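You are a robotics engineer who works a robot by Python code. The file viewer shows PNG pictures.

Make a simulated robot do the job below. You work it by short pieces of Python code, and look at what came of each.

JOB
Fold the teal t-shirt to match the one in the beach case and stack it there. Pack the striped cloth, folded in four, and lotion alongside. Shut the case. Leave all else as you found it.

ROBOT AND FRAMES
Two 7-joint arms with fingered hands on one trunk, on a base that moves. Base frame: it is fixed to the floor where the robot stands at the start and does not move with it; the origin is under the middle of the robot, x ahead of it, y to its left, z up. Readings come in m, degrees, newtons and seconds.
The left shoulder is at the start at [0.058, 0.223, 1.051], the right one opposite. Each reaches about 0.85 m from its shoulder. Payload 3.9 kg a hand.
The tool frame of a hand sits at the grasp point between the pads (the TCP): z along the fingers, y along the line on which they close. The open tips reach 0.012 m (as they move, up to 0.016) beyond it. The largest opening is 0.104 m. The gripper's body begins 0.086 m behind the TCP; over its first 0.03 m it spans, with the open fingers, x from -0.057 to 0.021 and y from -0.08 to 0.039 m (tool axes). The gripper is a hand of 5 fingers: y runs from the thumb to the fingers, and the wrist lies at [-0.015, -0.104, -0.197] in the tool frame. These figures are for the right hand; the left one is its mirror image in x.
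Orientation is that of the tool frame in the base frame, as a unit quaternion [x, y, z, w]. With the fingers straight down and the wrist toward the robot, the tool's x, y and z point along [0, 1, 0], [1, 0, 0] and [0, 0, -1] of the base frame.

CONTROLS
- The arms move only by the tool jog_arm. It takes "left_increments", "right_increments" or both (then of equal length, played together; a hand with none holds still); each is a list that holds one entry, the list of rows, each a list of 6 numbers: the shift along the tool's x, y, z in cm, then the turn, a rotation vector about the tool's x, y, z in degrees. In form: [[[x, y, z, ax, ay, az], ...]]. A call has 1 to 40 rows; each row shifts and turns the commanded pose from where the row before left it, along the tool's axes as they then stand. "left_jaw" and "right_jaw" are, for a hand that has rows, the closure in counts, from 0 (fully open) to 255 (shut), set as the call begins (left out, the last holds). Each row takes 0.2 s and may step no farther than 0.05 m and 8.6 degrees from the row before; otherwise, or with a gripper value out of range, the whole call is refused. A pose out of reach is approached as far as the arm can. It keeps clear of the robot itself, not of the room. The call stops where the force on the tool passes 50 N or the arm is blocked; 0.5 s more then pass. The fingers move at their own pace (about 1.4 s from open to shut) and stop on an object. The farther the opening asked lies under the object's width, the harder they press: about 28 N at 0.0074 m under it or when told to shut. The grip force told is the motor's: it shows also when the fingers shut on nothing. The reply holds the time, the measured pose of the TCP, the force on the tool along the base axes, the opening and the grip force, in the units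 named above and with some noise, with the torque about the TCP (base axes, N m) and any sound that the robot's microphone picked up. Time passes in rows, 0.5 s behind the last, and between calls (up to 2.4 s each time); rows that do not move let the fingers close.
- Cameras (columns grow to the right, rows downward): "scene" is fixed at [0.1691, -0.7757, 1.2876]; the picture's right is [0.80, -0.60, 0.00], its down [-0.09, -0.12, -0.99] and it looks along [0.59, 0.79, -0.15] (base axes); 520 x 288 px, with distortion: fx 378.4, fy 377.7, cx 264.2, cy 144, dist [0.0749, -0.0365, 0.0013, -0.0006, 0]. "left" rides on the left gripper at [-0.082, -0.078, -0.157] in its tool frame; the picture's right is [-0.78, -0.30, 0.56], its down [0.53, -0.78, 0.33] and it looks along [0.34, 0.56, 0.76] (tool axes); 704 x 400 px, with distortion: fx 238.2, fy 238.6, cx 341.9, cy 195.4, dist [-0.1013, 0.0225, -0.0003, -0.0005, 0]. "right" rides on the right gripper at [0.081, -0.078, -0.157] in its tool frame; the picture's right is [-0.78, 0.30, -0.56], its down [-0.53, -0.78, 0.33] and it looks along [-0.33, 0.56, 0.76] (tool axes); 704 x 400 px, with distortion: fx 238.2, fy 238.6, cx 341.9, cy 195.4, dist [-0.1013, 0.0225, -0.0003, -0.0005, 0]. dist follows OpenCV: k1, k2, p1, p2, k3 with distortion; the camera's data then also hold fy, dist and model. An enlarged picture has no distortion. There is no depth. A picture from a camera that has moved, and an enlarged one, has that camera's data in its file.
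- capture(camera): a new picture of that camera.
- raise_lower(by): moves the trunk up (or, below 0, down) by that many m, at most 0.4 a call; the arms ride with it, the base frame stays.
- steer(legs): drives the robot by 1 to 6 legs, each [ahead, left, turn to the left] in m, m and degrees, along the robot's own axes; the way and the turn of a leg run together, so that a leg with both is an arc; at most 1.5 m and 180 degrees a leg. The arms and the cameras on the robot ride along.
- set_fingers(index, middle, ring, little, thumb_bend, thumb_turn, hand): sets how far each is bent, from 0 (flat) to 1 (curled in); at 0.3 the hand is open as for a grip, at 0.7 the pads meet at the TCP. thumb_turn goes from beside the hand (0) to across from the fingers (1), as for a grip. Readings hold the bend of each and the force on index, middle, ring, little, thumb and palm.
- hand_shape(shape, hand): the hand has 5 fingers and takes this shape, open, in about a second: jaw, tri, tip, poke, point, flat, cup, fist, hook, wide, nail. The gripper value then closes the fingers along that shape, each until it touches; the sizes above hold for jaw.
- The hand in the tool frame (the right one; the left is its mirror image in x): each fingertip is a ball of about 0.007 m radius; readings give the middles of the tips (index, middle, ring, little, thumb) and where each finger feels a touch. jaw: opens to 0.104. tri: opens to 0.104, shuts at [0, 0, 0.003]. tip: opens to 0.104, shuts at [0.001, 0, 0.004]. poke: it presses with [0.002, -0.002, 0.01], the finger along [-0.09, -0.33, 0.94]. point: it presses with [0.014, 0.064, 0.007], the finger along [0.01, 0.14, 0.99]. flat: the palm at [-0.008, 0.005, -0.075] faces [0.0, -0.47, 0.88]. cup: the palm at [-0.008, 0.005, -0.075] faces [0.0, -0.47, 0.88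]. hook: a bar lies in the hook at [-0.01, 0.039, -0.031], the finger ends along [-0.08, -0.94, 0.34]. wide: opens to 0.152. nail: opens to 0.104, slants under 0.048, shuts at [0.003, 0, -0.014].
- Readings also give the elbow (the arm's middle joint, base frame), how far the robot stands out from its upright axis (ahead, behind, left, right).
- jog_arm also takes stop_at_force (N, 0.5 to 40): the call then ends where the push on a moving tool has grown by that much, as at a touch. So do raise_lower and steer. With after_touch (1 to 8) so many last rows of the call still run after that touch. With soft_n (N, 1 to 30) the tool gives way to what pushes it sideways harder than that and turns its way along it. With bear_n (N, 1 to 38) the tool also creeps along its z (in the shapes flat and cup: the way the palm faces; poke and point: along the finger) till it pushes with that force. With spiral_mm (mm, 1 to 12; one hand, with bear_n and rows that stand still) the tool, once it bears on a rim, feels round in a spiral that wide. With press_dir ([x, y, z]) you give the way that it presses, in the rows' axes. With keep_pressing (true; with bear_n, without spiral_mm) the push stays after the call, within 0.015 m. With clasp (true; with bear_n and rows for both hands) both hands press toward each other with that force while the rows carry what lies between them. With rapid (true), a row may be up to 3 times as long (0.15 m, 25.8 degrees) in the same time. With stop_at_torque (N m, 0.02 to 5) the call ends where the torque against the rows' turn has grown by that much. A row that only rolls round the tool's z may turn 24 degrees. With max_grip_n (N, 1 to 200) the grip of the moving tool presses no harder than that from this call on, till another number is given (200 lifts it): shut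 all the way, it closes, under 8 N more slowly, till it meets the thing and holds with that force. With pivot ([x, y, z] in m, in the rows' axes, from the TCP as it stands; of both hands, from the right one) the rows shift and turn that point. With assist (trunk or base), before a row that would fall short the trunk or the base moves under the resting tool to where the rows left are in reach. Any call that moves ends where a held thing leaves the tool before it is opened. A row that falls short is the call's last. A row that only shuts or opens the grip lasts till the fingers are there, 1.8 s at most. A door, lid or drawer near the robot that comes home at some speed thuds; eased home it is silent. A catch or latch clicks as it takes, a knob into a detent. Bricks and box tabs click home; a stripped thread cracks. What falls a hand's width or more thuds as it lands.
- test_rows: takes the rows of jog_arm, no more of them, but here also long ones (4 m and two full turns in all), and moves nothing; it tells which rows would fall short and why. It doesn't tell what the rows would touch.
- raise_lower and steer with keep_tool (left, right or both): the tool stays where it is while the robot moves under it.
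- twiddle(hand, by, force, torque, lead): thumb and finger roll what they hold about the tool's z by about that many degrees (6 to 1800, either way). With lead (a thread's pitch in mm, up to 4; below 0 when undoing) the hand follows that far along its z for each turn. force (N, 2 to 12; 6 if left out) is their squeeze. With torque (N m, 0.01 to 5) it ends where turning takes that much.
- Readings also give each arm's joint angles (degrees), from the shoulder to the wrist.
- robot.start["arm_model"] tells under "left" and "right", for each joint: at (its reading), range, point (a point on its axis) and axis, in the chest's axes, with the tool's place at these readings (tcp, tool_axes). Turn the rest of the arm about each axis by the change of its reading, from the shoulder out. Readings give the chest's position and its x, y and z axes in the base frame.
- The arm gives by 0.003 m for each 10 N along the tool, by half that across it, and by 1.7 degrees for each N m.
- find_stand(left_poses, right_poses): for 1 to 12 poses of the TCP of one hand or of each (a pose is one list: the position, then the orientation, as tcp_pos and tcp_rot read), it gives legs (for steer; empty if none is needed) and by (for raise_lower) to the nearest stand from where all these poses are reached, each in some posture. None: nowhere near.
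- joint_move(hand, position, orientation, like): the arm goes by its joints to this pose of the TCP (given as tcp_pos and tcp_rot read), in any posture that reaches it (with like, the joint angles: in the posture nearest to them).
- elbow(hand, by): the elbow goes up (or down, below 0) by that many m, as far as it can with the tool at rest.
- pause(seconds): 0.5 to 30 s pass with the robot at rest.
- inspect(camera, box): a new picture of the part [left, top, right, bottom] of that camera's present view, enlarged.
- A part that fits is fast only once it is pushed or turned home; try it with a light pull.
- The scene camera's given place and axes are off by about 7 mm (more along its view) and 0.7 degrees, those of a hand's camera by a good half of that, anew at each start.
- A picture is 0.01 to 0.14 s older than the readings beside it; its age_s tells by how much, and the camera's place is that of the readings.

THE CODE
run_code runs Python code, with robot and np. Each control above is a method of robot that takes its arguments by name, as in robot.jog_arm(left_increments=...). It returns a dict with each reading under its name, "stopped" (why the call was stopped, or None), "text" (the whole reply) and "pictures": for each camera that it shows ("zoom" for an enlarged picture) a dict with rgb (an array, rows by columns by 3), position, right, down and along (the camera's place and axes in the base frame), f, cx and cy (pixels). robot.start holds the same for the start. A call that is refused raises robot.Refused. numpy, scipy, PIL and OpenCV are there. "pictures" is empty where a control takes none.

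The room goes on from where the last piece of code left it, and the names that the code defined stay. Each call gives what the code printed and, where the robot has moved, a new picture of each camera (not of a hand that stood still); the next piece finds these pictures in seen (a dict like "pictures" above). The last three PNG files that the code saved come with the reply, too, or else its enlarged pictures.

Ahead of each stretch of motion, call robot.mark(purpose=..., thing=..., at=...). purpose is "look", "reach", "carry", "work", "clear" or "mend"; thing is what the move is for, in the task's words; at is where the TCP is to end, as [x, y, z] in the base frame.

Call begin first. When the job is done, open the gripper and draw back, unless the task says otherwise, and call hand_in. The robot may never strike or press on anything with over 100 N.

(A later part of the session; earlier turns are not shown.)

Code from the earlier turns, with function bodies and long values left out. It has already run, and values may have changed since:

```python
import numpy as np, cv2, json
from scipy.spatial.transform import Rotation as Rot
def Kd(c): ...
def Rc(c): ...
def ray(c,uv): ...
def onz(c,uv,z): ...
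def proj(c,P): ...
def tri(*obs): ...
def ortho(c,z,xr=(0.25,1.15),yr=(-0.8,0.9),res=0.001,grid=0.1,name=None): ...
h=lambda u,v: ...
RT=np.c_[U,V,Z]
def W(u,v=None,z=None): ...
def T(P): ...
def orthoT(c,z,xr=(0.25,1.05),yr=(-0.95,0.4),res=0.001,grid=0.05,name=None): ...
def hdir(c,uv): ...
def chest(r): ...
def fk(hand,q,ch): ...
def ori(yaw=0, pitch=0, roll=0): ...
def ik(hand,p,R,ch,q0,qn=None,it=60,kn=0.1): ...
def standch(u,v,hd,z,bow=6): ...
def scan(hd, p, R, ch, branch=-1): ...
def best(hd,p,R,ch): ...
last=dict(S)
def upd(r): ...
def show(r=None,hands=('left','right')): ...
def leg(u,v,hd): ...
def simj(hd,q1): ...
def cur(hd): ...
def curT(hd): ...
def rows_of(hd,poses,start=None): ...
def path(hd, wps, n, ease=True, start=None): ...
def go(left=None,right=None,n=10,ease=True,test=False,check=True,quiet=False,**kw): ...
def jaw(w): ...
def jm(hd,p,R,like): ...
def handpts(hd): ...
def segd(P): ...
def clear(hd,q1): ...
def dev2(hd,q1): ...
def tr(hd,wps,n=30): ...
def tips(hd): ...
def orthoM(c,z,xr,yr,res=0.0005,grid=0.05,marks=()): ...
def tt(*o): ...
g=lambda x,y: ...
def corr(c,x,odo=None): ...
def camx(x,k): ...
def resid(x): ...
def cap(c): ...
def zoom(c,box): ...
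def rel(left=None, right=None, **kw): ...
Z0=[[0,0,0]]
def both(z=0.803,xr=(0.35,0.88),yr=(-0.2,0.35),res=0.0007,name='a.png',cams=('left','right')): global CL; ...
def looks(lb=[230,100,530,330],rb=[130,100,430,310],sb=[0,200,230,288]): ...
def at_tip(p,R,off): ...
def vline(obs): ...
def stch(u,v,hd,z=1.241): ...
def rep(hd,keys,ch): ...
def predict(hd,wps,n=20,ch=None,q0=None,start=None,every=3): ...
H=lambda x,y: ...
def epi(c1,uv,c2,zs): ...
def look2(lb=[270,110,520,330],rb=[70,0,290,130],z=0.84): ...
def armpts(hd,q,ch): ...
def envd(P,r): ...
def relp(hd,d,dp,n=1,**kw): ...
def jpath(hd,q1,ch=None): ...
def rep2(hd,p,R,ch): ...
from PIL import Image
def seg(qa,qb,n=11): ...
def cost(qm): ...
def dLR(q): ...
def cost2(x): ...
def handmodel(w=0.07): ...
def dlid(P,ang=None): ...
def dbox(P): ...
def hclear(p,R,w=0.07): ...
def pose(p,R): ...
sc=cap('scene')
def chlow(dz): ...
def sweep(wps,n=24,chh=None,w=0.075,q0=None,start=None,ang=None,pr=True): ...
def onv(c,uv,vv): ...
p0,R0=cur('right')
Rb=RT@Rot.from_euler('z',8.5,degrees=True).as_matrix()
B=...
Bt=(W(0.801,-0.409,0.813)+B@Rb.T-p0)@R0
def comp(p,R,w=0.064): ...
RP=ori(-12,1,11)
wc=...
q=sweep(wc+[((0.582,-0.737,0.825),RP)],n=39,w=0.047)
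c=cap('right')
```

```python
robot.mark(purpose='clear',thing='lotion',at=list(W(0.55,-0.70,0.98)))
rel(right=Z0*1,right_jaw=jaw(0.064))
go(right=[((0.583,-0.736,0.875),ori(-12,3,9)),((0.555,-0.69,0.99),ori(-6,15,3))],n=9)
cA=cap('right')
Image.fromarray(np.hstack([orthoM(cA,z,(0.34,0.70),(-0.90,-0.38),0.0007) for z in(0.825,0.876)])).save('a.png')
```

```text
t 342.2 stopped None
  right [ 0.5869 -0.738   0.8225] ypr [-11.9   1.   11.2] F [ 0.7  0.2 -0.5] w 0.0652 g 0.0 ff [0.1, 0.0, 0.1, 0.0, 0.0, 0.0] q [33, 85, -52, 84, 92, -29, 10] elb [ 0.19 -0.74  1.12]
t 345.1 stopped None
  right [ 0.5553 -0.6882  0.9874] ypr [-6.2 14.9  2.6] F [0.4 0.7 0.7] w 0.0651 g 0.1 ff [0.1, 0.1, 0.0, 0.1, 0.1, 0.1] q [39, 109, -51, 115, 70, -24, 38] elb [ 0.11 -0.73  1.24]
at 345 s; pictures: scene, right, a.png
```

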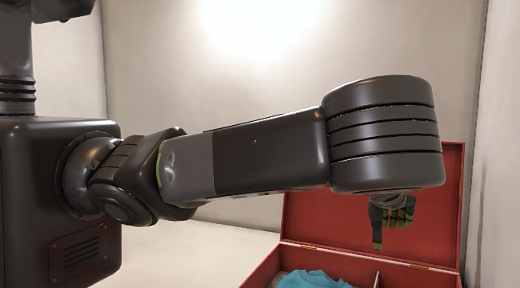

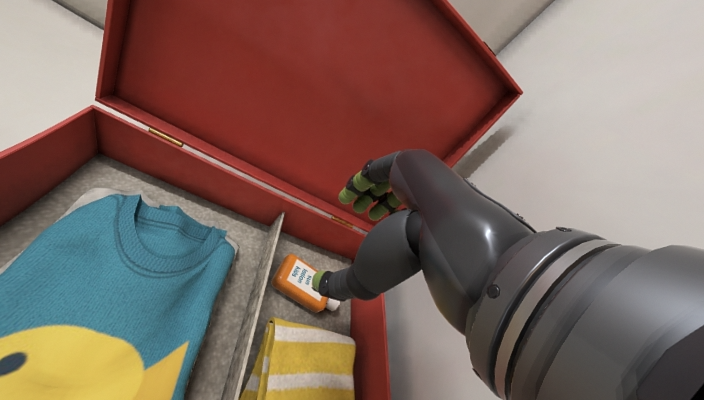

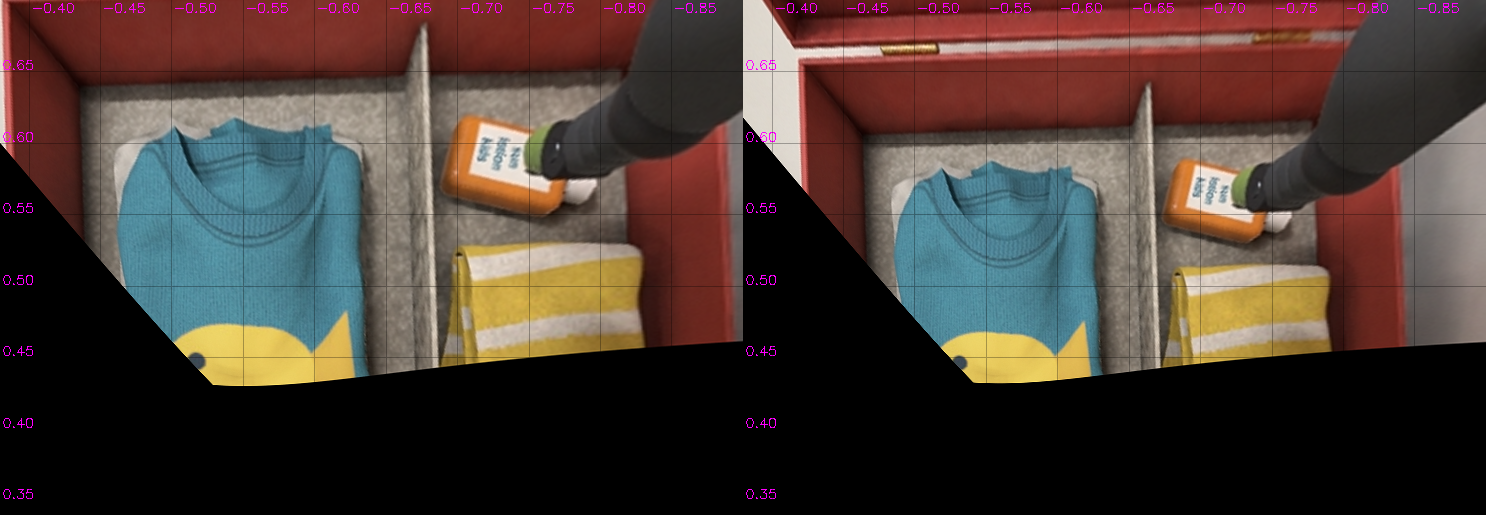

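```python
def arc(th,r=0.305,n=0.012,H=np.array([0.670,-0.627,0.877]),yaw=1.75):
    a=np.radians(th);d=np.array([-np.cos(a)*r+np.sin(a)*n,0,np.sin(a)*r+np.cos(a)*n])
    return H+Rot.from_euler('z',yaw,degrees=True).as_matrix()@d
print(arc(104.5),arc(0))
ch=chest(last);print(T(ch[0]))
for back,dz in((0,0),(0.1,0),(0.1,0.08)):
    c2=(ch[0]+W(-back,0,0)+[0,0,dz],ch[1]);print('back',back,'dz',dz)
    w=[((0.62,-0.65,1.15),ori(0,25,0)),((0.70,-0.625,1.235),ori(2,15,0)),(arc(104.5),ori(2,8,0))]
    q=predict('right',w,n=15,ch=c2,every=5,start=cur('right'),q0=ik('right',*cur('right'),c2,last['right_joint angles'])[0])
    w=[(arc(t),ori(2,8+(104.5-t)/104.5*57,0)) for t in np.linspace(104.5,0,12)[1:]]
    q=predict('right',w,n=22,ch=c2,q0=q,start=(W(arc(104.5)),ori(2,8,0)),every=4)
Image.fromarray(zoom('scene',[330,110,420,160])['rgb']).save('c.png')
```

```text
[ 0.75794264 -0.62431311  1.16928047] [ 0.36514225 -0.63631425  0.889     ]
[ 0.1173 -0.1894  1.1624]
back 0 dz 0
   [ 0.6  -0.66  1.11] [40, 103, -29, 112, 81, -39, 27] elb [ 0.13 -0.73  1.22] err 0.0
   [ 0.67 -0.63  1.22] [78, 59, -23, 89, 62, -89, 10] elb [ 0.33 -0.69  1.13] err 0.0
   [ 0.76 -0.62  1.17] [87, 45, -33, 63, 55, -87, 0] elb [ 0.4  -0.63  1.15] err 0.0
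   [ 0.66 -0.63  1.18] [68, 64, -20, 96, 65, -84, 13] elb [ 0.3  -0.7   1.12] err 0.0
   [ 0.56 -0.63  1.16] [16, 66, 34, 121, 69, -79, 15] elb [ 0.2  -0.72  1.05] err 0.0
   [ 0.47 -0.63  1.11] [2, 38, 62, 137, 71, -85, -2] elb [ 0.16 -0.63  0.91] err 0.0
   [ 0.41 -0.64  1.03] [-5, 10, 79, 139, 86, -80, -32] elb [ 0.12 -0.49  0.84] err 0.0
   [ 0.37 -0.64  0.94] [-6, -9, 85, 125, 102, -81, -66] elb [ 0.11 -0.38  0.84] err 0.0
   [ 0.37 -0.64  0.89] [-4, -13, 86, 114, 107, -85, -80] elb [ 0.12 -0.36  0.84] err 0.0
back 0.1 dz 0
   [ 0.6  -0.66  1.11] [58, 71, -28, 93, 65, -61, 16] elb [ 0.16 -0.72  1.11] err 0.0
   [ 0.67 -0.63  1.22] [90, 47, -36, 64, 57, -79, 1] elb [ 0.29 -0.64  1.17] err 0.0
   [ 0.76 -0.62  1.17] [110, 21, -42, 2, 53, -66, -24] elb [ 0.35 -0.55  1.24] err 0.016
   [ 0.66 -0.63  1.18] [114, 27, -37, 2, 55, -72, -32] elb [ 0.33 -0.55  1.29] err 0.081
   [ 0.56 -0.63  1.16] [115, 36, -26, 2, 56, -79, -44] elb [ 0.3  -0.6   1.28] err 0.173
   [ 0.47 -0.63  1.11] [104, 51, -6, 2, 63, -87, -66] elb [ 0.25 -0.67  1.22] err 0.248
   [ 0.41 -0.64  1.03] [59, 60, 31, 2, 91, -97, -99] elb [ 0.2  -0.7   1.09] err 0.274
   [ 0.37 -0.64  0.94] [26, 46, 52, 2, 115, -105, -126] elb [ 0.15 -0.66  0.97] err 0.234
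   [ 0.37 -0.64  0.89] [20, 39, 55, 2, 121, -108, -135] elb [ 0.14 -0.63  0.93] err 0.196
back 0.1 dz 0.08
   [ 0.6  -0.66  1.11] [51, 76, -38, 96, 63, -45, 22] elb [ 0.13 -0.73  1.19] err 0.0
   [ 0.67 -0.63  1.22] [80, 54, -40, 73, 62, -69, 7] elb [ 0.26 -0.67  1.21] err 0.0
   [ 0.76 -0.62  1.17] [96, 29, -46, 21, 59, -64, -17] elb [ 0.35 -0.56  1.27] err 0.0
   [ 0.66 -0.63  1.18] [72, 58, -39, 80, 62, -65, 9] elb [ 0.23 -0.68  1.19] err 0.0
   [ 0.56 -0.63  1.16] [46, 86, -33, 109, 63, -39, 30] elb [ 0.09 -0.74  1.23] err 0.0
   [ 0.47 -0.63  1.11] [72, 107, -83, 125, -1, -16, 92] elb [-0.02 -0.73  1.27] err 0.0
   [ 0.41 -0.64  1.03] [125, 131, -139, 126, -54, -3, 114] elb [-0.11 -0.67  1.12] err 0.0
   [ 0.37 -0.64  0.94] [134, 147, -147, 112, -1, 24, 46] elb [-0.14 -0.6   1.05] err 0.029
   [ 0.37 -0.64  0.89] [136, 147, -147, 102, -5, 35, 50] elb [-0.13 -0.6   1.04] err 0.072
at 345 s; pictures: c.png
```

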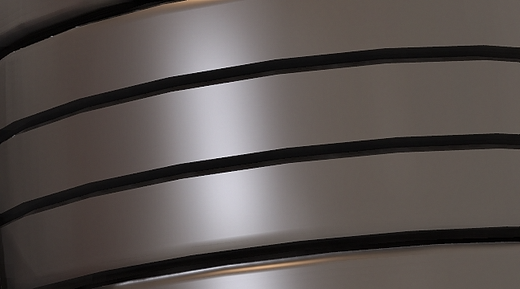

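```python
for p0_,p1_ in((8,65),(8,55),(8,45),(15,50)):
    w=[((0.62,-0.65,1.15),ori(0,25,0)),((0.70,-0.625,1.235),ori(2,15,0)),(arc(104.5),ori(2,p0_,0))]+[(arc(t),ori(2,p0_+(104.5-t)/104.5*(p1_-p0_),0)) for t in np.linspace(104.5,0,12)[1:]]
    print(p0_,p1_,tr('right',w,40))
for p1_ in(45,55):
    w=[((0.62,-0.65,1.15),ori(0,25,0)),((0.70,-0.625,1.235),ori(2,15,0)),(arc(104.5),ori(2,8,0))]
    q=predict('right',w,n=15,every=15)
    w=[(arc(t),ori(2,8+(104.5-t)/104.5*(p1_-8),0)) for t in np.linspace(104.5,0,12)[1:]]
    q=predict('right',w,n=22,q0=q,start=(W(arc(104.5)),ori(2,8,0)),every=3)
```

```text
8 65 every row is in reach
8 55 every row is in reach
8 45 every row is in reach
15 50 every row is in reach
   [ 0.76 -0.62  1.17] [87, 45, -33, 63, 55, -87, 0] elb [ 0.4  -0.63  1.15] err 0.0
   [ 0.68 -0.63  1.18] [76, 57, -26, 86, 62, -89, 9] elb [ 0.34 -0.68  1.13] err 0.0
   [ 0.61 -0.63  1.18] [57, 74, -13, 106, 73, -81, 17] elb [ 0.24 -0.73  1.12] err 0.0
   [ 0.54 -0.63  1.15] [54, 114, -36, 121, 93, -38, 22] elb [ 0.07 -0.72  1.25] err 0.0
   [ 0.47 -0.63  1.11] [65, 129, -60, 134, 92, -20, 17] elb [-0.01 -0.68  1.26] err 0.0
   [ 0.42 -0.63  1.05] [79, 139, -85, 140, 98, -9, -5] elb [-0.07 -0.64  1.22] err 0.0
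   [ 0.39 -0.64  0.99] [95, 147, -111, 139, 140, -9, -68] elb [-0.11 -0.61  1.14] err 0.0
   [ 0.37 -0.64  0.91] [105, 147, -128, 130, 164, -13, -106] elb [-0.1  -0.6   1.09] err 0.025
   [ 0.37 -0.64  0.89] [109, 147, -133, 125, 164, -16, -109] elb [-0.1  -0.6   1.07] err 0.034
   [ 0.76 -0.62  1.17] [87, 45, -33, 63, 55, -87, 0] elb [ 0.4  -0.63  1.15] err 0.0
   [ 0.68 -0.63  1.18] [75, 58, -25, 88, 62, -88, 9] elb [ 0.33 -0.69  1.12] err 0.0
   [ 0.61 -0.63  1.18] [52, 77, -10, 107, 74, -76, 18] elb [ 0.22 -0.73  1.13] err 0.0
   [ 0.54 -0.63  1.15] [53, 118, -40, 124, 90, -30, 25] elb [ 0.06 -0.71  1.26] err 0.0
   [ 0.47 -0.63  1.11] [65, 132, -64, 135, 82, -10, 25] elb [-0.02 -0.67  1.27] err 0.0
   [ 0.42 -0.63  1.05] [75, 140, -91, 140, 69, 5, 20] elb [-0.07 -0.64  1.23] err 0.0
   [ 0.39 -0.64  0.99] [81, 142, -116, 137, 59, 23, 10] elb [-0.09 -0.63  1.2 ] err 0.0
   [ 0.37 -0.64  0.91] [92, 138, -139, 125, 52, 39, 3] elb [-0.08 -0.64  1.15] err 0.0
   [ 0.37 -0.64  0.89] [97, 136, -147, 121, 50, 44, 2] elb [-0.07 -0.64  1.13] err 0.0
at 345 s; pictures: scene
```

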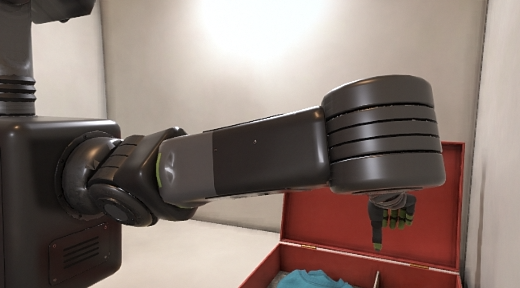

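```python
def pit(t,sch): return float(np.interp(t,[0,45,75,104.5],sch))
for sch,yw in(([62,55,38,12],2),([60,58,42,15],2),([58,58,42,15],-12)):
    print(sch,yw)
    w=[((0.62,-0.65,1.15),ori(0,35,0)),((0.70,-0.625,1.23),ori(yw,22,0)),(arc(104.5),ori(yw,sch[3],0))]
    q=predict('right',w,n=15,every=5)
    w2=[(arc(t),ori(yw,pit(t,sch),0)) for t in np.linspace(104.5,0,12)[1:]]
    q=predict('right',w2,n=22,q0=q,start=(W(arc(104.5)),ori(yw,sch[3],0)),every=3)
    print(tr('right',w+w2,40),T(fk('right',q,chest(last))[2]).round(2).tolist())
```

```text
[62, 55, 38, 12] 2
   [ 0.6  -0.66  1.11] [44, 107, -39, 116, 70, -26, 37] elb [ 0.11 -0.73  1.24] err 0.0
   [ 0.67 -0.63  1.21] [68, 66, -19, 97, 64, -77, 14] elb [ 0.29 -0.71  1.12] err 0.0
   [ 0.76 -0.62  1.17] [84, 47, -33, 68, 56, -84, 2] elb [ 0.38 -0.65  1.14] err 0.0
   [ 0.68 -0.63  1.18] [65, 65, -21, 96, 64, -74, 13] elb [ 0.29 -0.7   1.11] err 0.0
   [ 0.61 -0.63  1.18] [41, 107, -27, 117, 69, -26, 40] elb [ 0.11 -0.73  1.24] err 0.0
   [ 0.54 -0.63  1.15] [73, 119, -66, 131, 40, -14, 62] elb [ 0.02 -0.71  1.22] err 0.0
   [ 0.47 -0.63  1.11] [100, 133, -97, 138, 22, -4, 63] elb [-0.05 -0.67  1.13] err 0.0
   [ 0.42 -0.63  1.05] [107, 147, -114, 138, 14, 10, 56] elb [-0.1  -0.61  1.09] err 0.0
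   [ 0.39 -0.64  0.99] [98, 147, -129, 132, 42, 30, 18] elb [-0.11 -0.6   1.12] err 0.0
   [ 0.37 -0.64  0.91] [105, 146, -144, 121, 36, 42, 14] elb [-0.1  -0.61  1.09] err 0.0
   [ 0.37 -0.64  0.89] [109, 147, -147, 116, 30, 43, 17] elb [-0.1  -0.6   1.07] err 0.006
every row is in reach [[0.16, -0.34, 1.16], [0.16, -0.41, 1.16], [0.08, -0.46, 1.14], [-0.1, -0.6, 1.07], [-0.03, -0.63, 1.01], [0.14, -0.66, 0.9], [0.2, -0.66, 0.9]]
[60, 58, 42, 15] 2
   [ 0.6  -0.66  1.11] [44, 107, -39, 116, 70, -26, 37] elb [ 0.11 -0.73  1.24] err 0.0
   [ 0.67 -0.63  1.21] [68, 66, -19, 97, 64, -77, 14] elb [ 0.29 -0.71  1.12] err 0.0
   [ 0.76 -0.62  1.17] [82, 49, -31, 71, 57, -81, 3] elb [ 0.38 -0.65  1.13] err 0.0
   [ 0.68 -0.63  1.18] [61, 67, -19, 99, 63, -69, 15] elb [ 0.28 -0.71  1.11] err 0.0
   [ 0.61 -0.63  1.18] [45, 107, -34, 119, 58, -22, 49] elb [ 0.11 -0.73  1.24] err 0.0
   [ 0.54 -0.63  1.15] [80, 118, -73, 132, 28, -13, 71] elb [ 0.02 -0.71  1.2 ] err 0.0
   [ 0.47 -0.63  1.11] [106, 134, -102, 138, 11, -3, 71] elb [-0.05 -0.66  1.11] err 0.0
   [ 0.42 -0.63  1.05] [108, 147, -115, 138, 19, 11, 51] elb [-0.1  -0.6   1.08] err 0.0
   [ 0.39 -0.64  0.99] [98, 147, -129, 132, 41, 30, 18] elb [-0.11 -0.6   1.12] err 0.0
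   [ 0.37 -0.64  0.91] [104, 146, -143, 122, 36, 40, 14] elb [-0.1  -0.6   1.09] err 0.0
   [ 0.37 -0.64  0.89] [109, 147, -147, 118, 31, 41, 16] elb [-0.1  -0.6   1.07] err 0.001
every row is in reach [[0.16, -0.34, 1.16], [0.16, -0.41, 1.16], [0.08, -0.46, 1.14], [-0.1, -0.6, 1.07], [-0.03, -0.63, 1.01], [0.14, -0.66, 0.9], [0.2, -0.66, 0.9]]
[58, 58, 42, 15] -12
   [ 0.6  -0.66  1.11] [44, 107, -39, 116, 70, -26, 37] elb [ 0.11 -0.73  1.24] err 0.0
   [ 0.67 -0.63  1.21] [69, 64, -21, 101, 55, -81, 24] elb [ 0.3  -0.7   1.12] err 0.0
   [ 0.76 -0.62  1.17] [81, 48, -33, 76, 45, -85, 19] elb [ 0.38 -0.65  1.13] err 0.0
   [ 0.68 -0.63  1.18] [64, 64, -24, 104, 47, -78, 32] elb [ 0.3  -0.7   1.11] err 0.0
   [ 0.61 -0.63  1.18] [39, 103, -24, 126, 39, -45, 71] elb [ 0.13 -0.73  1.23] err 0.0
   [ 0.54 -0.63  1.15] [62, 118, -59, 140, 7, -37, 99] elb [ 0.04 -0.71  1.24] err 0.0
   [ 0.47 -0.63  1.11] [79, 129, -92, 144, -39, -32, 126] elb [-0.03 -0.68  1.21] err 0.016
   [ 0.42 -0.63  1.05] [72, 134, -110, 144, -76, -45, 150] elb [-0.05 -0.66  1.23] err 0.014
   [ 0.39 -0.64  0.99] [72, 130, -129, 141, -89, -58, 151] elb [-0.04 -0.67  1.22] err 0.0
   [ 0.37 -0.64  0.91] [73, 115, -147, 130, -93, -77, 150] elb [ 0.03 -0.71  1.19] err 0.0
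   [ 0.37 -0.64  0.89] [64, 102, -147, 126, -89, -90, 149] elb [ 0.09 -0.73  1.17] err 0.0
right hand would fall short: row 28, 29, 30, 31, 32, 33, 34, 35 (row 28: joint 4 at its end (1 is at the shoulder); short by 0.021 m and 2.0 degrees; another posture of the arm reaches the last pose; with assist the robot looks for a place from which the rows are in reach) [[0.16, -0.34, 1.16], [0.16, -0.41, 1.16], [0.14, -0.51, 1.17], [0.09, -0.73, 1.17], [0.11, -0.7, 1.08], [0.14, -0.6, 0.9], [0.2, -0.62, 0.91]]
at 345 s; pictures: scene
```

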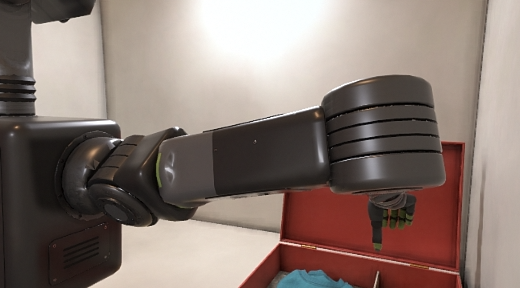

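```python
def swivel(q,P,R,zt,chh):
    q=np.array(q,float)
    for i in range(200):
        p,Rr,pts,ax=fk('right',q,chh)
        if pts[3][2]<=zt:break
        J=np.r_[np.cross(ax,p-pts).T,0.3*ax.T];nv=np.linalg.svd(J)[2][-1]
        dz=fk('right',q+nv,chh)[2][3][2]-pts[3][2]
        if abs(dz)<1e-4:break
        q=ik('right',P,R,chh,q-np.sign(dz)*nv*2,it=4)[0]
    return q
ch=chest(last);sch=[58,50,33,12]
for zt in(1.05,0.98):
    print('elbow now to',zt)
    q=swivel(last['right_joint angles'],*cur('right'),zt,ch);print(q.round(),T(fk('right',q,ch)[2][3]).round(2),envd(*armpts('right',q,ch)))
    w=[((0.62,-0.65,1.15),ori(0,30,0)),((0.70,-0.625,1.23),ori(2,20,0)),(arc(104.5),ori(2,sch[3],0))]
    q=predict('right',w,n=15,every=5,q0=q)
    w2=[(arc(t),ori(2,pit(t,sch),0)) for t in np.linspace(104.5,0,12)[1:]]
    q=predict('right',w2,n=22,q0=q,start=(W(arc(104.5)),ori(2,sch[3],0)),every=3)
for zt in(1.08,1.04):
    print('elbow at pregrasp to',zt)
    w=[((0.62,-0.65,1.15),ori(0,30,0)),((0.70,-0.625,1.23),ori(2,20,0))]
    q=predict('right',w,n=15,every=15)
    q=swivel(q,W(w[-1][0]),w[-1][1],zt,ch);print(q.round())
    w2=[(arc(t),ori(2,pit(t,sch),0)) for t in np.linspace(104.5,0,12)]
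    q=predict('right',w2,n=24,q0=q,start=(W(w[-1][0]),w[-1][1]),every=3)
```

```text
elbow now to 1.05
[ 157.  113. -139.  114.   65.  -60.   16.] [ 0.12 -0.72  1.05] {'lid': np.float64(0.05884081009953828), 'box': np.float64(0.09280000000000002), 'tab': np.float64(0.16879999999999998), 'wall': np.float64(0.08959999999999996)}
   [ 0.6  -0.66  1.11] [165, 102, -137, 114, 69, -57, 21] elb [ 0.15 -0.73  1.1 ] err 0.0
   [ 0.67 -0.63  1.21] [162, 71, -141, 95, 91, -47, 21] elb [ 0.21 -0.72  1.27] err 0.0
   [ 0.76 -0.62  1.17] [139, 51, -135, 68, 112, -46, 6] elb [ 0.31 -0.66  1.31] err 0.0
   [ 0.68 -0.63  1.18] [159, 69, -144, 94, 92, -42, 22] elb [ 0.22 -0.71  1.27] err 0.0
   [ 0.61 -0.63  1.18] [170, 96, -138, 115, 72, -54, 24] elb [ 0.17 -0.74  1.14] err 0.0
   [ 0.54 -0.63  1.15] [168, 120, -125, 129, 68, -62, 13] elb [ 0.13 -0.7   1.01] err 0.0
   [ 0.47 -0.63  1.11] [163, 143, -114, 138, 75, -59, -5] elb [ 0.08 -0.62  0.92] err 0.0
   [ 0.42 -0.63  1.05] [110, 147, -110, 139, 130, -10, -57] elb [-0.1  -0.61  1.08] err 0.0
   [ 0.39 -0.64  0.99] [110, 147, -120, 132, 164, -14, -99] elb [-0.09 -0.6   1.07] err 0.039
   [ 0.37 -0.64  0.91] [117, 147, -131, 121, 164, -24, -108] elb [-0.08 -0.6   1.04] err 0.069
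   [ 0.37 -0.64  0.89] [120, 147, -134, 117, 164, -27, -111] elb [-0.08 -0.6   1.03] err 0.076
elbow now to 0.98
[ 170.  121. -143.  114.   61.  -69.   11.] [ 0.14 -0.7   1.  ] {'lid': np.float64(0.05881798513812762), 'box': np.float64(0.09080000000000002), 'tab': np.float64(0.16679999999999998), 'wall': np.float64(0.10779999999999995)}
   [ 0.6  -0.66  1.11] [170, 103, -141, 114, 69, -59, 20] elb [ 0.16 -0.73  1.1 ] err 0.0
   [ 0.67 -0.63  1.21] [164, 70, -144, 95, 92, -46, 21] elb [ 0.21 -0.72  1.27] err 0.0
   [ 0.76 -0.62  1.17] [140, 51, -137, 68, 114, -45, 5] elb [ 0.31 -0.66  1.31] err 0.0
   [ 0.68 -0.63  1.18] [161, 68, -147, 94, 93, -41, 21] elb [ 0.22 -0.71  1.28] err 0.0
   [ 0.61 -0.63  1.18] [170, 96, -138, 115, 72, -54, 24] elb [ 0.17 -0.74  1.14] err 0.0
   [ 0.54 -0.63  1.15] [168, 120, -125, 129, 68, -62, 13] elb [ 0.13 -0.7   1.01] err 0.0
   [ 0.47 -0.63  1.11] [163, 143, -114, 138, 75, -59, -5] elb [ 0.08 -0.62  0.92] err 0.0
   [ 0.42 -0.63  1.05] [110, 147, -110, 139, 130, -10, -57] elb [-0.1  -0.61  1.08] err 0.0
   [ 0.39 -0.64  0.99] [110, 147, -120, 132, 164, -14, -99] elb [-0.09 -0.6   1.07] err 0.039
   [ 0.37 -0.64  0.91] [117, 147, -131, 121, 164, -24, -108] elb [-0.08 -0.6   1.04] err 0.069
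   [ 0.37 -0.64  0.89] [120, 147, -134, 117, 164, -27, -111] elb [-0.08 -0.6   1.03] err 0.076
elbow at pregrasp to 1.08
   [ 0.7  -0.62  1.23] [82, 55, -26, 84, 60, -87, 8] elb [ 0.35 -0.68  1.14] err 0.0
[  77.   32.    6.   84.   31. -105.  -10.]
   [ 0.76 -0.62  1.17] [78, 29, 1, 68, 28, -97, -13] elb [ 0.44 -0.57  1.11] err 0.0
   [ 0.68 -0.63  1.18] [64, 33, 13, 94, 34, -103, -9] elb [ 0.4  -0.59  1.05] err 0.0
   [ 0.6  -0.63  1.18] [50, 32, 29, 116, 42, -105, -9] elb [ 0.37 -0.6   0.99] err 0.0
   [ 0.53 -0.63  1.15] [38, 27, 49, 131, 51, -106, -13] elb [ 0.33 -0.57  0.93] err 0.0
   [ 0.46 -0.63  1.1 ] [29, 16, 71, 139, 65, -105, -24] elb [ 0.3  -0.52  0.89] err 0.0
   [ 0.41 -0.63  1.04] [22, 6, 88, 138, 79, -106, -37] elb [ 0.26 -0.46  0.85] err 0.0
   [ 0.38 -0.64  0.97] [17, -4, 99, 131, 87, -106, -54] elb [ 0.24 -0.41  0.84] err 0.0
   [ 0.37 -0.64  0.89] [15, -10, 103, 119, 90, -106, -72] elb [ 0.22 -0.37  0.84] err 0.0
elbow at pregrasp to 1.04
   [ 0.7  -0.62  1.23] [82, 55, -26, 84, 60, -87, 8] elb [ 0.35 -0.68  1.14] err 0.0
[  77.   32.    6.   84.   31. -105.  -10.]
   [ 0.76 -0.62  1.17] [78, 29, 1, 68, 28, -97, -13] elb [ 0.44 -0.57  1.11] err 0.0
   [ 0.68 -0.63  1.18] [64, 33, 13, 94, 34, -103, -9] elb [ 0.4  -0.59  1.05] err 0.0
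   [ 0.6  -0.63  1.18] [50, 32, 29, 116, 42, -105, -9] elb [ 0.37 -0.6   0.99] err 0.0
   [ 0.53 -0.63  1.15] [38, 27, 49, 131, 51, -106, -13] elb [ 0.33 -0.57  0.93] err 0.0
   [ 0.46 -0.63  1.1 ] [29, 16, 71, 139, 65, -105, -24] elb [ 0.3  -0.52  0.89] err 0.0
   [ 0.41 -0.63  1.04] [22, 6, 88, 138, 79, -106, -37] elb [ 0.26 -0.46  0.85] err 0.0
   [ 0.38 -0.64  0.97] [17, -4, 99, 131, 87, -106, -54] elb [ 0.24 -0.41  0.84] err 0.0
   [ 0.37 -0.64  0.89] [15, -10, 103, 119, 90, -106, -72] elb [ 0.22 -0.37  0.84] err 0.0
at 345 s; pictures: none, as the robot has not moved
```

```python
w=[((0.605,-0.655,1.13),ori(0,22,0)),((0.675,-0.628,1.228),ori(2,18,0))]
sweep(w,n=12,w=0.05)
robot.mark(purpose='reach',thing='lid of the beach case',at=list(W(arc(104.5))))
go(right=w,n=12,right_jaw=jaw(0.05),max_grip_n=8)
cB=cap('right');sB=cap('scene')
zR=zoom('right',[180,90,460,300]);Image.fromarray(zR['rgb']).save('b.png')
zS=zoom('scene',[320,90,430,160]);Image.fromarray(zS['rgb']).save('c.png')
```

```text
[ 0.573 -0.674  1.054] [40, 108, -40, 114, 80, -31, 30] hand lid/box, arm lid/box, err [0.092, 0.158, 0.269, 0.278, 0.0]
   [ 0.599 -0.658  1.117] [39, 101, -25, 111, 82, -42, 24] hand lid/box, arm lid/box, err [0.083, 0.219, 0.266, 0.289, 0.0]
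   [ 0.631 -0.643  1.174] [58, 72, -14, 102, 70, -78, 15] hand lid/box, arm lid/box, err [0.066, 0.278, 0.259, 0.2, 0.0]
   [ 0.675 -0.628  1.228] [81, 58, -24, 87, 62, -90, 9] hand lid/box, arm lid/box, err [0.069, 0.332, 0.256, 0.199, 0.0]
min [0.061, 0.115, 0.256, 0.189, 0.0]
t 348.7 stopped None
  right [ 0.6737 -0.6298  1.2302] ypr [ 2.  18.2  0.2] F [0.9 0.  0.1] w 0.0498 g 0.1 ff [0.1, 0.0, 0.0, 0.0, 0.0, 0.0] q [81, 58, -25, 88, 63, -90, 10] elb [ 0.34 -0.69  1.14]
at 349 s; pictures: scene, right, b.png, c.png
```

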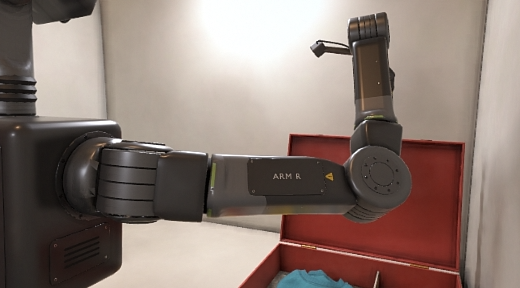

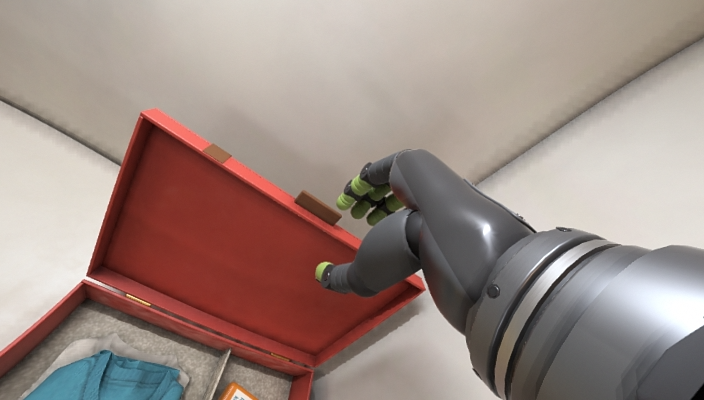

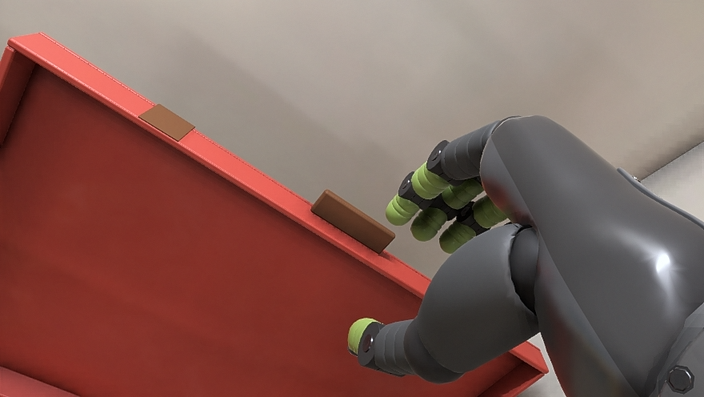

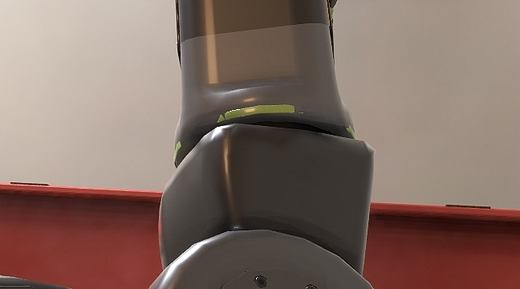

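```python
zR=zoom('right',[275,180,365,231]);Image.fromarray(zR['rgb']).save('b.png')
im=Image.open('scene.png').crop((345,120,395,148)).resize((1000,560),Image.BICUBIC);im.save('c.png')
print(T(cB['position']))
print('top-left rim corner',tt((cB,(141,112)),(sc,(289,134))),'top-right',tt((cB,(424,289)),(sc,(465,142))))
print('hinge left',tt((cB,(138,299)),(sc,(308,246))),'hinge right',tt((cB,(281,356)),(sc,(420,267))))
```

```text
[ 0.5433 -0.5509  1.3565]
top-left rim corner (array([ 0.7378, -0.4164,  1.1567]), [0.0011, 0.0011]) top-right (array([ 0.7533, -0.841 ,  1.1578]), [0.0022, 0.0022])
hinge left (array([ 0.6669, -0.4987,  0.8755]), [0.0008, 0.0008]) hinge right (array([ 0.6774, -0.7653,  0.8705]), [0.0003, 0.0003])
at 349 s; pictures: b.png, c.png
```

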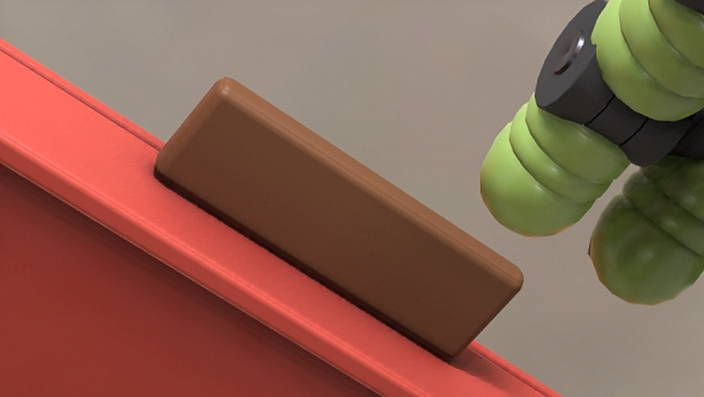

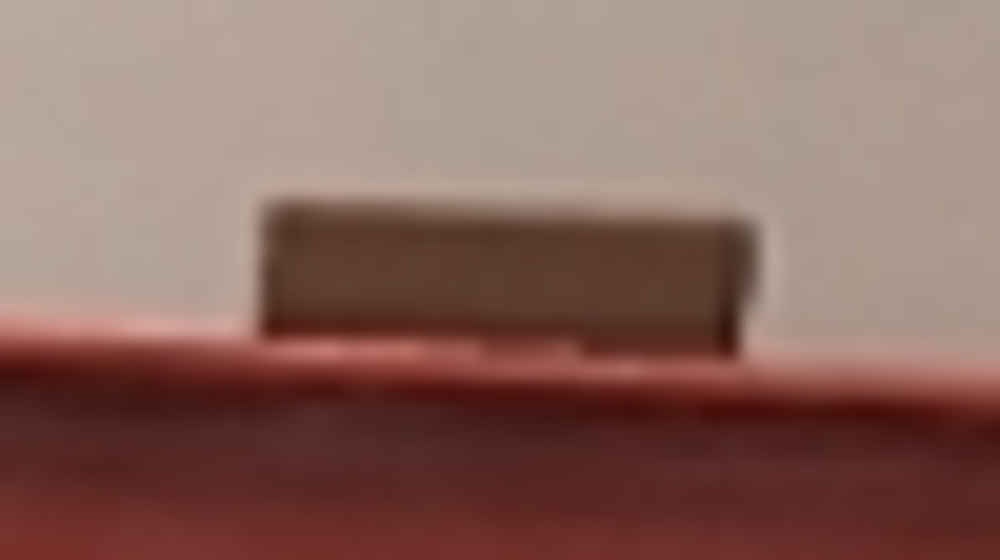

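```python
def sp(x,y): return (345+x/20-0.5,120+y/20-0.5)
pts={'TL':((222,86),sp(264,205)),'TR':((519,282),sp(750,220)),'BL':((155,172),sp(263,338)),'BR':((452,360),sp(738,360))}
H=np.array([0.672,-0.63,0.875]);Rz=Rot.from_euler('z',2.0,degrees=True).as_matrix()
def lidc(P,th):
    d=(P-H)@Rz;a=np.radians(th);return np.array([-np.cos(a)*d[0]+np.sin(a)*d[2],np.sin(a)*d[0]+np.cos(a)*d[2],d[1]]).round(4)
for k,(a,b) in pts.items():
    P,e=tt((zR,a),(sc,b));print(k,P,e,lidc(P,104.6))
print(lidc(np.array([0.7378,-0.4164,1.1567]),104.6),lidc(np.array([0.7533,-0.841,1.1578]),104.6))
# front rim and back edge of the lid's free edge, from rays through the tab's middle plane
for uv in((0,165),(0,38),(380,396)):
    o,v=ray(zR,uv);o=T(o);v=T(v);ts=np.linspace(0.2,0.45,2501);Ps=o+ts[:,None]*v/np.linalg.norm(v)
    L=np.array([lidc(p,104.6) for p in Ps]);i=np.argmin(abs(L[:,0]-0.292));print(uv,L[i])
```

```text
TL [ 0.7608 -0.5979  1.1748] [0.0005, 0.0005] [0.3128 0.0114 0.029 ]
TR [ 0.7628 -0.6574  1.1752] [0.0012, 0.0012] [ 0.3131  0.0112 -0.0306]
BL [ 0.755  -0.5988  1.1578] [0.0012, 0.0012] [0.2949 0.01   0.0283]
BR [ 0.7566 -0.6576  1.1581] [0.0011, 0.0011] [ 0.295   0.0095 -0.0305]
[ 2.911e-01 -2.000e-04  2.112e-01] [ 2.923e-01  2.000e-04 -2.137e-01]
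(0, 165) [ 0.292  -0.0085  0.0516]
(0, 38) [0.292  0.0242 0.0592]
(380, 396) [ 0.292  -0.0083 -0.0169]
at 349 s; pictures: none, as the robot has not moved
```

```python
H=np.array([0.672,-0.63,0.875]);YW=2.0;Rz=Rot.from_euler('z',YW,degrees=True).as_matrix()
def lidp(th,r,n,y=0.0):
    a=np.radians(th);return H+Rz@np.array([-np.cos(a)*r+np.sin(a)*n,y,np.sin(a)*r+np.cos(a)*n])
OP=0.026;a_=OP/2+0.007
FI=np.array([0,a_,0.004]);TH=np.array([0,-a_,0.003])
def pit(t,S): return float(np.interp(t,[0,20,45,65,82,104.6],S))
def pose_f(th,S): return at_tip(lidp(th,0.304,0.022,0.004),ori(YW,pit(th,S),0),FI)
def pose_t(th,S): return at_tip(lidp(th,0.3025,0.003,0.004),ori(YW,pit(th,S),0),TH)
for S in([62,50,34,20,10,0],[64,54,40,24,12,2],[65,56,42,26,13,4]):
    print(S)
    p,R=pose_f(107,S);w=[(p+[-0.005,0,0.04],R),(p,R)]
    q=predict('right',w,n=6,every=6)
    w2=[pose_f(t,S) for t in(104.6,97,89,82)]+[pose_t(t,S) for t in(70,60,50,40,30,20,10,0)]
    q=predict('right',w2,n=24,q0=q,start=(W(p),R),every=3)
    print(tr('right',w+w2,40))
    print([lidc(a+T(b@TH),82).tolist() for a,b in [pose_f(82,S)]])
```

```text
[62, 50, 34, 20, 10, 0]
   [ 0.76 -0.62  1.16] [94, 40, -38, 51, 54, -92, -4] elb [ 0.42 -0.61  1.18] err 0.0
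   [ 0.7  -0.63  1.18] [85, 52, -32, 76, 60, -96, 5] elb [ 0.37 -0.66  1.15] err 0.0
   [ 0.63 -0.63  1.18] [72, 65, -22, 96, 69, -93, 13] elb [ 0.3  -0.71  1.13] err 0.0
   [ 0.56 -0.63  1.16] [48, 104, -25, 116, 89, -50, 23] elb [ 0.12 -0.73  1.23] err 0.0
   [ 0.5  -0.63  1.13] [62, 124, -54, 130, 88, -22, 24] elb [ 0.02 -0.69  1.26] err 0.0
   [ 0.45 -0.63  1.08] [76, 134, -80, 139, 69, -5, 27] elb [-0.05 -0.66  1.23] err 0.0
   [ 0.41 -0.64  1.03] [87, 142, -107, 139, 58, 11, 19] elb [-0.09 -0.63  1.18] err 0.0
   [ 0.39 -0.64  0.96] [94, 143, -130, 131, 49, 30, 11] elb [-0.09 -0.62  1.14] err 0.0
   [ 0.38 -0.64  0.9 ] [111, 147, -147, 118, 31, 41, 16] elb [-0.09 -0.6   1.06] err 0.0
every row is in reach
[[0.3037, -0.0181, 0.004]]
[64, 54, 40, 24, 12, 2]
   [ 0.76 -0.62  1.16] [92, 41, -37, 54, 54, -91, -3] elb [ 0.41 -0.62  1.17] err 0.0
   [ 0.7  -0.63  1.18] [83, 53, -31, 78, 61, -95, 6] elb [ 0.36 -0.67  1.14] err 0.0
   [ 0.63 -0.63  1.18] [70, 67, -21, 98, 69, -90, 14] elb [ 0.29 -0.71  1.12] err 0.0
   [ 0.56 -0.63  1.16] [49, 110, -30, 118, 89, -40, 24] elb [ 0.1  -0.72  1.24] err 0.0
   [ 0.5  -0.63  1.13] [64, 126, -59, 132, 77, -14, 32] elb [ 0.   -0.69  1.26] err 0.0
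   [ 0.45 -0.63  1.08] [85, 135, -89, 139, 56, -3, 35] elb [-0.06 -0.66  1.19] err 0.0
   [ 0.41 -0.64  1.03] [94, 144, -112, 138, 46, 13, 26] elb [-0.1  -0.62  1.15] err 0.0
   [ 0.39 -0.64  0.96] [100, 146, -132, 130, 39, 30, 19] elb [-0.1  -0.6   1.11] err 0.0
   [ 0.38 -0.64  0.9 ] [111, 147, -147, 117, 30, 43, 17] elb [-0.09 -0.6   1.06] err 0.005
every row is in reach
[[0.3022, -0.018, 0.004]]
[65, 56, 42, 26, 13, 4]
   [ 0.76 -0.62  1.16] [90, 43, -36, 57, 55, -89, -2] elb [ 0.41 -0.63  1.17] err 0.0
   [ 0.7  -0.63  1.18] [82, 54, -30, 80, 61, -93, 7] elb [ 0.36 -0.67  1.14] err 0.0
   [ 0.63 -0.63  1.18] [68, 68, -20, 99, 70, -89, 15] elb [ 0.28 -0.71  1.12] err 0.0
   [ 0.56 -0.63  1.16] [50, 110, -31, 119, 88, -38, 25] elb [ 0.09 -0.72  1.24] err 0.0
   [ 0.5  -0.63  1.13] [66, 126, -61, 133, 71, -13, 36] elb [ 0.   -0.69  1.25] err 0.0
   [ 0.45 -0.63  1.08] [88, 136, -91, 139, 52, -2, 37] elb [-0.06 -0.65  1.18] err 0.0
   [ 0.41 -0.64  1.03] [96, 145, -114, 138, 42, 14, 28] elb [-0.1  -0.62  1.14] err 0.0
   [ 0.39 -0.64  0.97] [102, 147, -133, 129, 38, 31, 18] elb [-0.1  -0.6   1.11] err 0.0
   [ 0.38 -0.64  0.9 ] [112, 147, -147, 116, 30, 44, 18] elb [-0.09 -0.6   1.06] err 0.008
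every row is in reach
[[0.3015, -0.018, 0.004]]
at 349 s; pictures: scene
```

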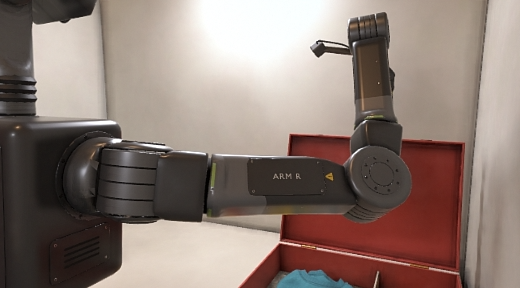

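```python
S=[62,52,37,22,11,2];ch=chest(last)
for zt in(1.125,1.11,1.095):
    q=swivel(last['right_joint angles'],*cur('right'),zt,ch);print('elbow',zt,q.round())
    p,R=pose_f(107,S);w=[(p+[-0.005,0,0.04],R),(p,R)]
    q=predict('right',w,n=6,every=6,q0=q)
    w2=[pose_f(t,S) for t in(104.6,97,89,82)]+[pose_t(t,S) for t in(70,60,50,40,30,20,10,0)]
    q=predict('right',w2,n=24,q0=q,start=(W(p),R),every=3);print(envd(*armpts('right',q,ch)))
```

```text
elbow 1.125 [ 77.  51. -13.  87.  55. -97.   5.]
   [ 0.76 -0.62  1.16] [89, 38, -27, 54, 47, -94, -5] elb [ 0.42 -0.61  1.16] err 0.0
   [ 0.7  -0.63  1.18] [80, 48, -20, 77, 53, -100, 3] elb [ 0.38 -0.65  1.13] err 0.0
   [ 0.63 -0.63  1.18] [66, 57, -9, 97, 61, -100, 10] elb [ 0.32 -0.69  1.1 ] err 0.0
   [ 0.56 -0.63  1.16] [32, 63, 23, 117, 67, -91, 13] elb [ 0.24 -0.71  1.05] err 0.0
   [ 0.5  -0.63  1.13] [15, 46, 50, 131, 66, -94, 4] elb [ 0.21 -0.66  0.95] err 0.0
   [ 0.45 -0.63  1.08] [6, 27, 68, 139, 72, -92, -12] elb [ 0.18 -0.58  0.88] err 0.0
   [ 0.41 -0.64  1.03] [2, 8, 80, 138, 82, -87, -33] elb [ 0.15 -0.48  0.84] err 0.0
   [ 0.39 -0.64  0.96] [0, -5, 86, 131, 93, -86, -55] elb [ 0.14 -0.4   0.83] err 0.0
   [ 0.38 -0.64  0.9 ] [1, -12, 89, 117, 101, -88, -75] elb [ 0.15 -0.36  0.84] err 0.0
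{'lid': np.float64(0.242430380802066), 'box': np.float64(0.009899999999999985), 'tab': np.float64(0.03740000000000001), 'wall': np.float64(0.1608)}
elbow 1.11 [  75.   44.   -3.   87.   46. -103.   -0.]
   [ 0.76 -0.62  1.16] [87, 34, -18, 54, 38, -97, -9] elb [ 0.43 -0.59  1.15] err 0.0
   [ 0.7  -0.63  1.18] [77, 42, -10, 77, 44, -105, -2] elb [ 0.4  -0.63  1.11] err 0.0
   [ 0.63 -0.63  1.18] [65, 48, 1, 97, 51, -109, 4] elb [ 0.36 -0.65  1.08] err 0.0
   [ 0.56 -0.63  1.16] [43, 49, 25, 117, 56, -106, 5] elb [ 0.31 -0.66  1.01] err 0.0
   [ 0.5  -0.63  1.13] [27, 38, 48, 131, 60, -105, -2] elb [ 0.27 -0.63  0.94] err 0.0
   [ 0.45 -0.63  1.08] [18, 23, 68, 139, 68, -103, -16] elb [ 0.24 -0.56  0.88] err 0.0
   [ 0.41 -0.64  1.03] [12, 7, 84, 138, 79, -99, -35] elb [ 0.21 -0.47  0.84] err 0.0
   [ 0.39 -0.64  0.96] [10, -6, 93, 131, 89, -97, -55] elb [ 0.2  -0.4   0.84] err 0.0
   [ 0.38 -0.64  0.9 ] [10, -12, 97, 118, 96, -98, -73] elb [ 0.2  -0.36  0.84] err 0.0
{'lid': np.float64(0.242430380802066), 'box': np.float64(0.009899999999999985), 'tab': np.float64(0.03729999999999991), 'wall': np.float64(0.1608)}
elbow 1.095 [  76.   34.    8.   87.   33. -110.   -9.]
   [ 0.76 -0.62  1.16] [86, 29, -6, 54, 26, -100, -14] elb [ 0.44 -0.57  1.15] err 0.0
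   [ 0.7  -0.63  1.18] [77, 33, 1, 77, 31, -111, -9] elb [ 0.42 -0.59  1.1 ] err 0.0
   [ 0.63 -0.63  1.18] [66, 41, 8, 97, 43, -115, -2] elb [ 0.38 -0.63  1.07] err 0.0
   [ 0.56 -0.63  1.16] [49, 40, 27, 117, 49, -114, -1] elb [ 0.34 -0.63  1.  ] err 0.0
   [ 0.5  -0.63  1.13] [35, 33, 49, 131, 55, -113, -7] elb [ 0.31 -0.6   0.94] err 0.0
   [ 0.45 -0.63  1.08] [26, 20, 69, 139, 64, -111, -20] elb [ 0.28 -0.54  0.89] err 0.0
   [ 0.41 -0.64  1.03] [21, 6, 87, 138, 76, -107, -37] elb [ 0.26 -0.47  0.85] err 0.0
   [ 0.39 -0.64  0.96] [18, -5, 98, 131, 86, -105, -55] elb [ 0.24 -0.4   0.84] err 0.0
   [ 0.38 -0.64  0.9 ] [17, -10, 103, 118, 92, -105, -73] elb [ 0.23 -0.37  0.84] err 0.0
{'lid': np.float64(0.242430380802066), 'box': np.float64(0.009899999999999985), 'tab': np.float64(0.016944511300024515), 'wall': np.float64(0.1608)}
at 349 s; pictures: none, as the robot has not moved
```

```python
upd(robot.elbow(hand='right',by=-0.027));show(hands=['right'])
p,R=pose_f(106.6,S);w=[(p+[0.006,0,0.04],R),(p,R)]
w2=[pose_f(t,S) for t in(104.6,97,89,82)]+[pose_t(t,S) for t in(70,60,50,40,30,20,10,0)]
t=tr('right',w+w2,40);print(t)
q=predict('right',w+w2,n=30,every=5)
print(lidc(p+T(R@FI),104.6),lidc(p+T(R@TH),104.6))
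```

```text
t 349.8 stopped None
  right [ 0.6739 -0.63    1.2299] ypr [ 2.  18.2  0.2] F [0.8 0.7 0.4] w 0.0498 g 0.1 ff [0.0, 0.1, 0.0, 0.0, 0.0, 0.1] q [76, 49, -10, 88, 52, -99, 4] elb [ 0.37 -0.66  1.12]
every row is in reach
   [ 0.76 -0.62  1.18] [93, 35, -25, 49, 43, -95, -8] elb [ 0.43 -0.59  1.18] err 0.0
   [ 0.67 -0.63  1.18] [75, 49, -13, 85, 52, -103, 4] elb [ 0.37 -0.65  1.11] err 0.0
   [ 0.56 -0.63  1.16] [36, 57, 24, 117, 63, -97, 10] elb [ 0.26 -0.69  1.03] err 0.0
   [ 0.47 -0.63  1.1 ] [13, 32, 62, 137, 68, -97, -8] elb [ 0.21 -0.6   0.9 ] err 0.0
   [ 0.4  -0.64  1.01] [5, 2, 84, 136, 85, -90, -41] elb [ 0.17 -0.45  0.83] err 0.0
   [ 0.38 -0.64  0.9 ] [4, -12, 92, 118, 99, -92, -74] elb [ 0.16 -0.36  0.84] err 0.0
[0.303  0.0326 0.004 ] [ 0.2926 -0.006   0.004 ]
at 350 s; pictures: scene
```

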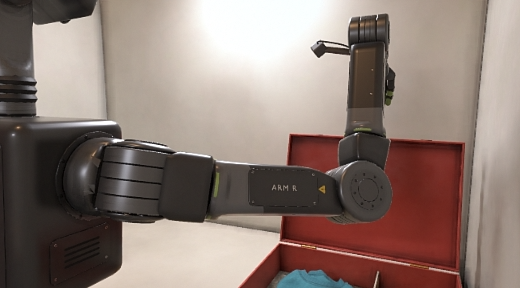

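```python
p,R=pose_f(104.2,S);print(p)
go(right=[(p+[-0.012,0,0.048],ori(YW,5,0)),(p+[0.004,0,0.022],R),(p,R)],n=9)
print([lidc(t,104.6).tolist() for t in tips('right')])
zR=zoom('right',[270,160,430,300]);Image.fromarray(zR['rgb']).save('b.png')
```

```text
[ 0.74760322 -0.62335553  1.16751462]
t 352.0 stopped None
  right [ 0.7484 -0.6216  1.165 ] ypr [ 2.4  2.3 -0.3] F [-0.3  0.2 -0.2] w 0.0498 g 0.1 ff [0.0, 0.1, 0.1, 0.0, 0.1, 0.0] q [87, 38, -23, 60, 45, -98, -5] elb [ 0.42 -0.61  1.15]
[[0.3049, 0.0321, 0.0121], [0.3062, 0.033, -0.0052], [0.3095, 0.0329, -0.0221], [0.3225, 0.0318, -0.0354], [0.2871, -0.0298, 0.0062]]
at 352 s; pictures: scene, right, b.png
```

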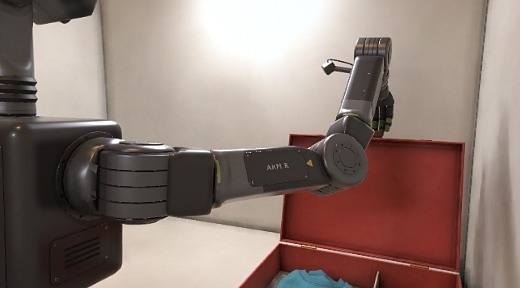

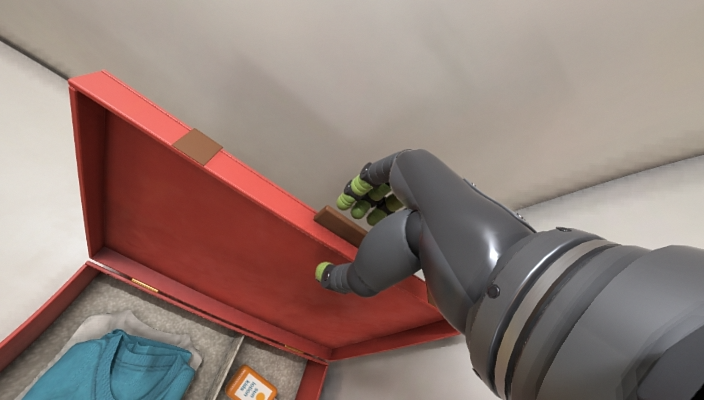

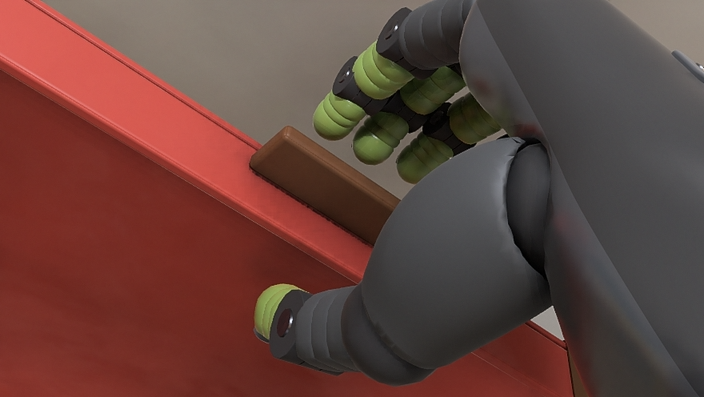

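```python
def tabpic(th,name='b.png',box=[250,160,430,300]):
    z=zoom('right',box);im=z['rgb'].copy()
    P=[lidp(th,r,n,y) for r,n,y in((0.313,0.011,0.029),(0.294,0.010,0.029),(0.313,0.011,-0.03),(0.292,-0.003,0.06),(0.292,0.026,0.06))]
    for uv in proj(z,np.array([W(x) for x in P])): cv2.circle(im,(int(uv[0]),int(uv[1])),4,(0,255,255),1)
    Image.fromarray(im).save(name);return z
tabpic(104.6,'c.png')
robot.mark(purpose='work',thing='lid of the beach case',at=list(W(pose_t(0,S)[0])))
go(right=[pose_f(t,S) for t in(100,94,88)],n=9,right_jaw=jaw(OP))
print([lidc(t,88).tolist() for t in tips('right')]);tabpic(88);print(last['text'][-300:])
```

```text
t 354.6 stopped stopped in row 9 (right hand): the held thing left the tool; the commanded pose is now the measured one
  right [ 0.6609 -0.6266  1.1846] ypr [1.5 8.5 0.1] F [-0.4  0.9 -0.1] w 0.0249 g 0.0 ff [0.1, 0.1, 0.0, 0.1, 0.0, 0.0] q [74, 50, -13, 88, 54, -104, 6] elb [ 0.37 -0.66  1.11]
[[0.3083, 0.0198, 0.0095], [0.3084, 0.0198, -0.0077], [0.3122, 0.0202, -0.0241], [0.3244, 0.0199, -0.0384], [0.3049, -0.0207, 0.0038]]
: [0.2129, -0.0973, 30.1]
stands out: [0.583, 0.38, 0.584, 0.543]
chest position: [0.199, -0.1048, 1.1615]
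chest axes: [[0.866, 0.4976, -0.05], [-0.4982, 0.8671, 0.0004], [0.0436, 0.0246, 0.9987]]
stopped in row 9 (right hand): the held thing left the tool; the commanded pose is now the measured one
at 355 s; pictures: scene, right, c.png, b.png
```

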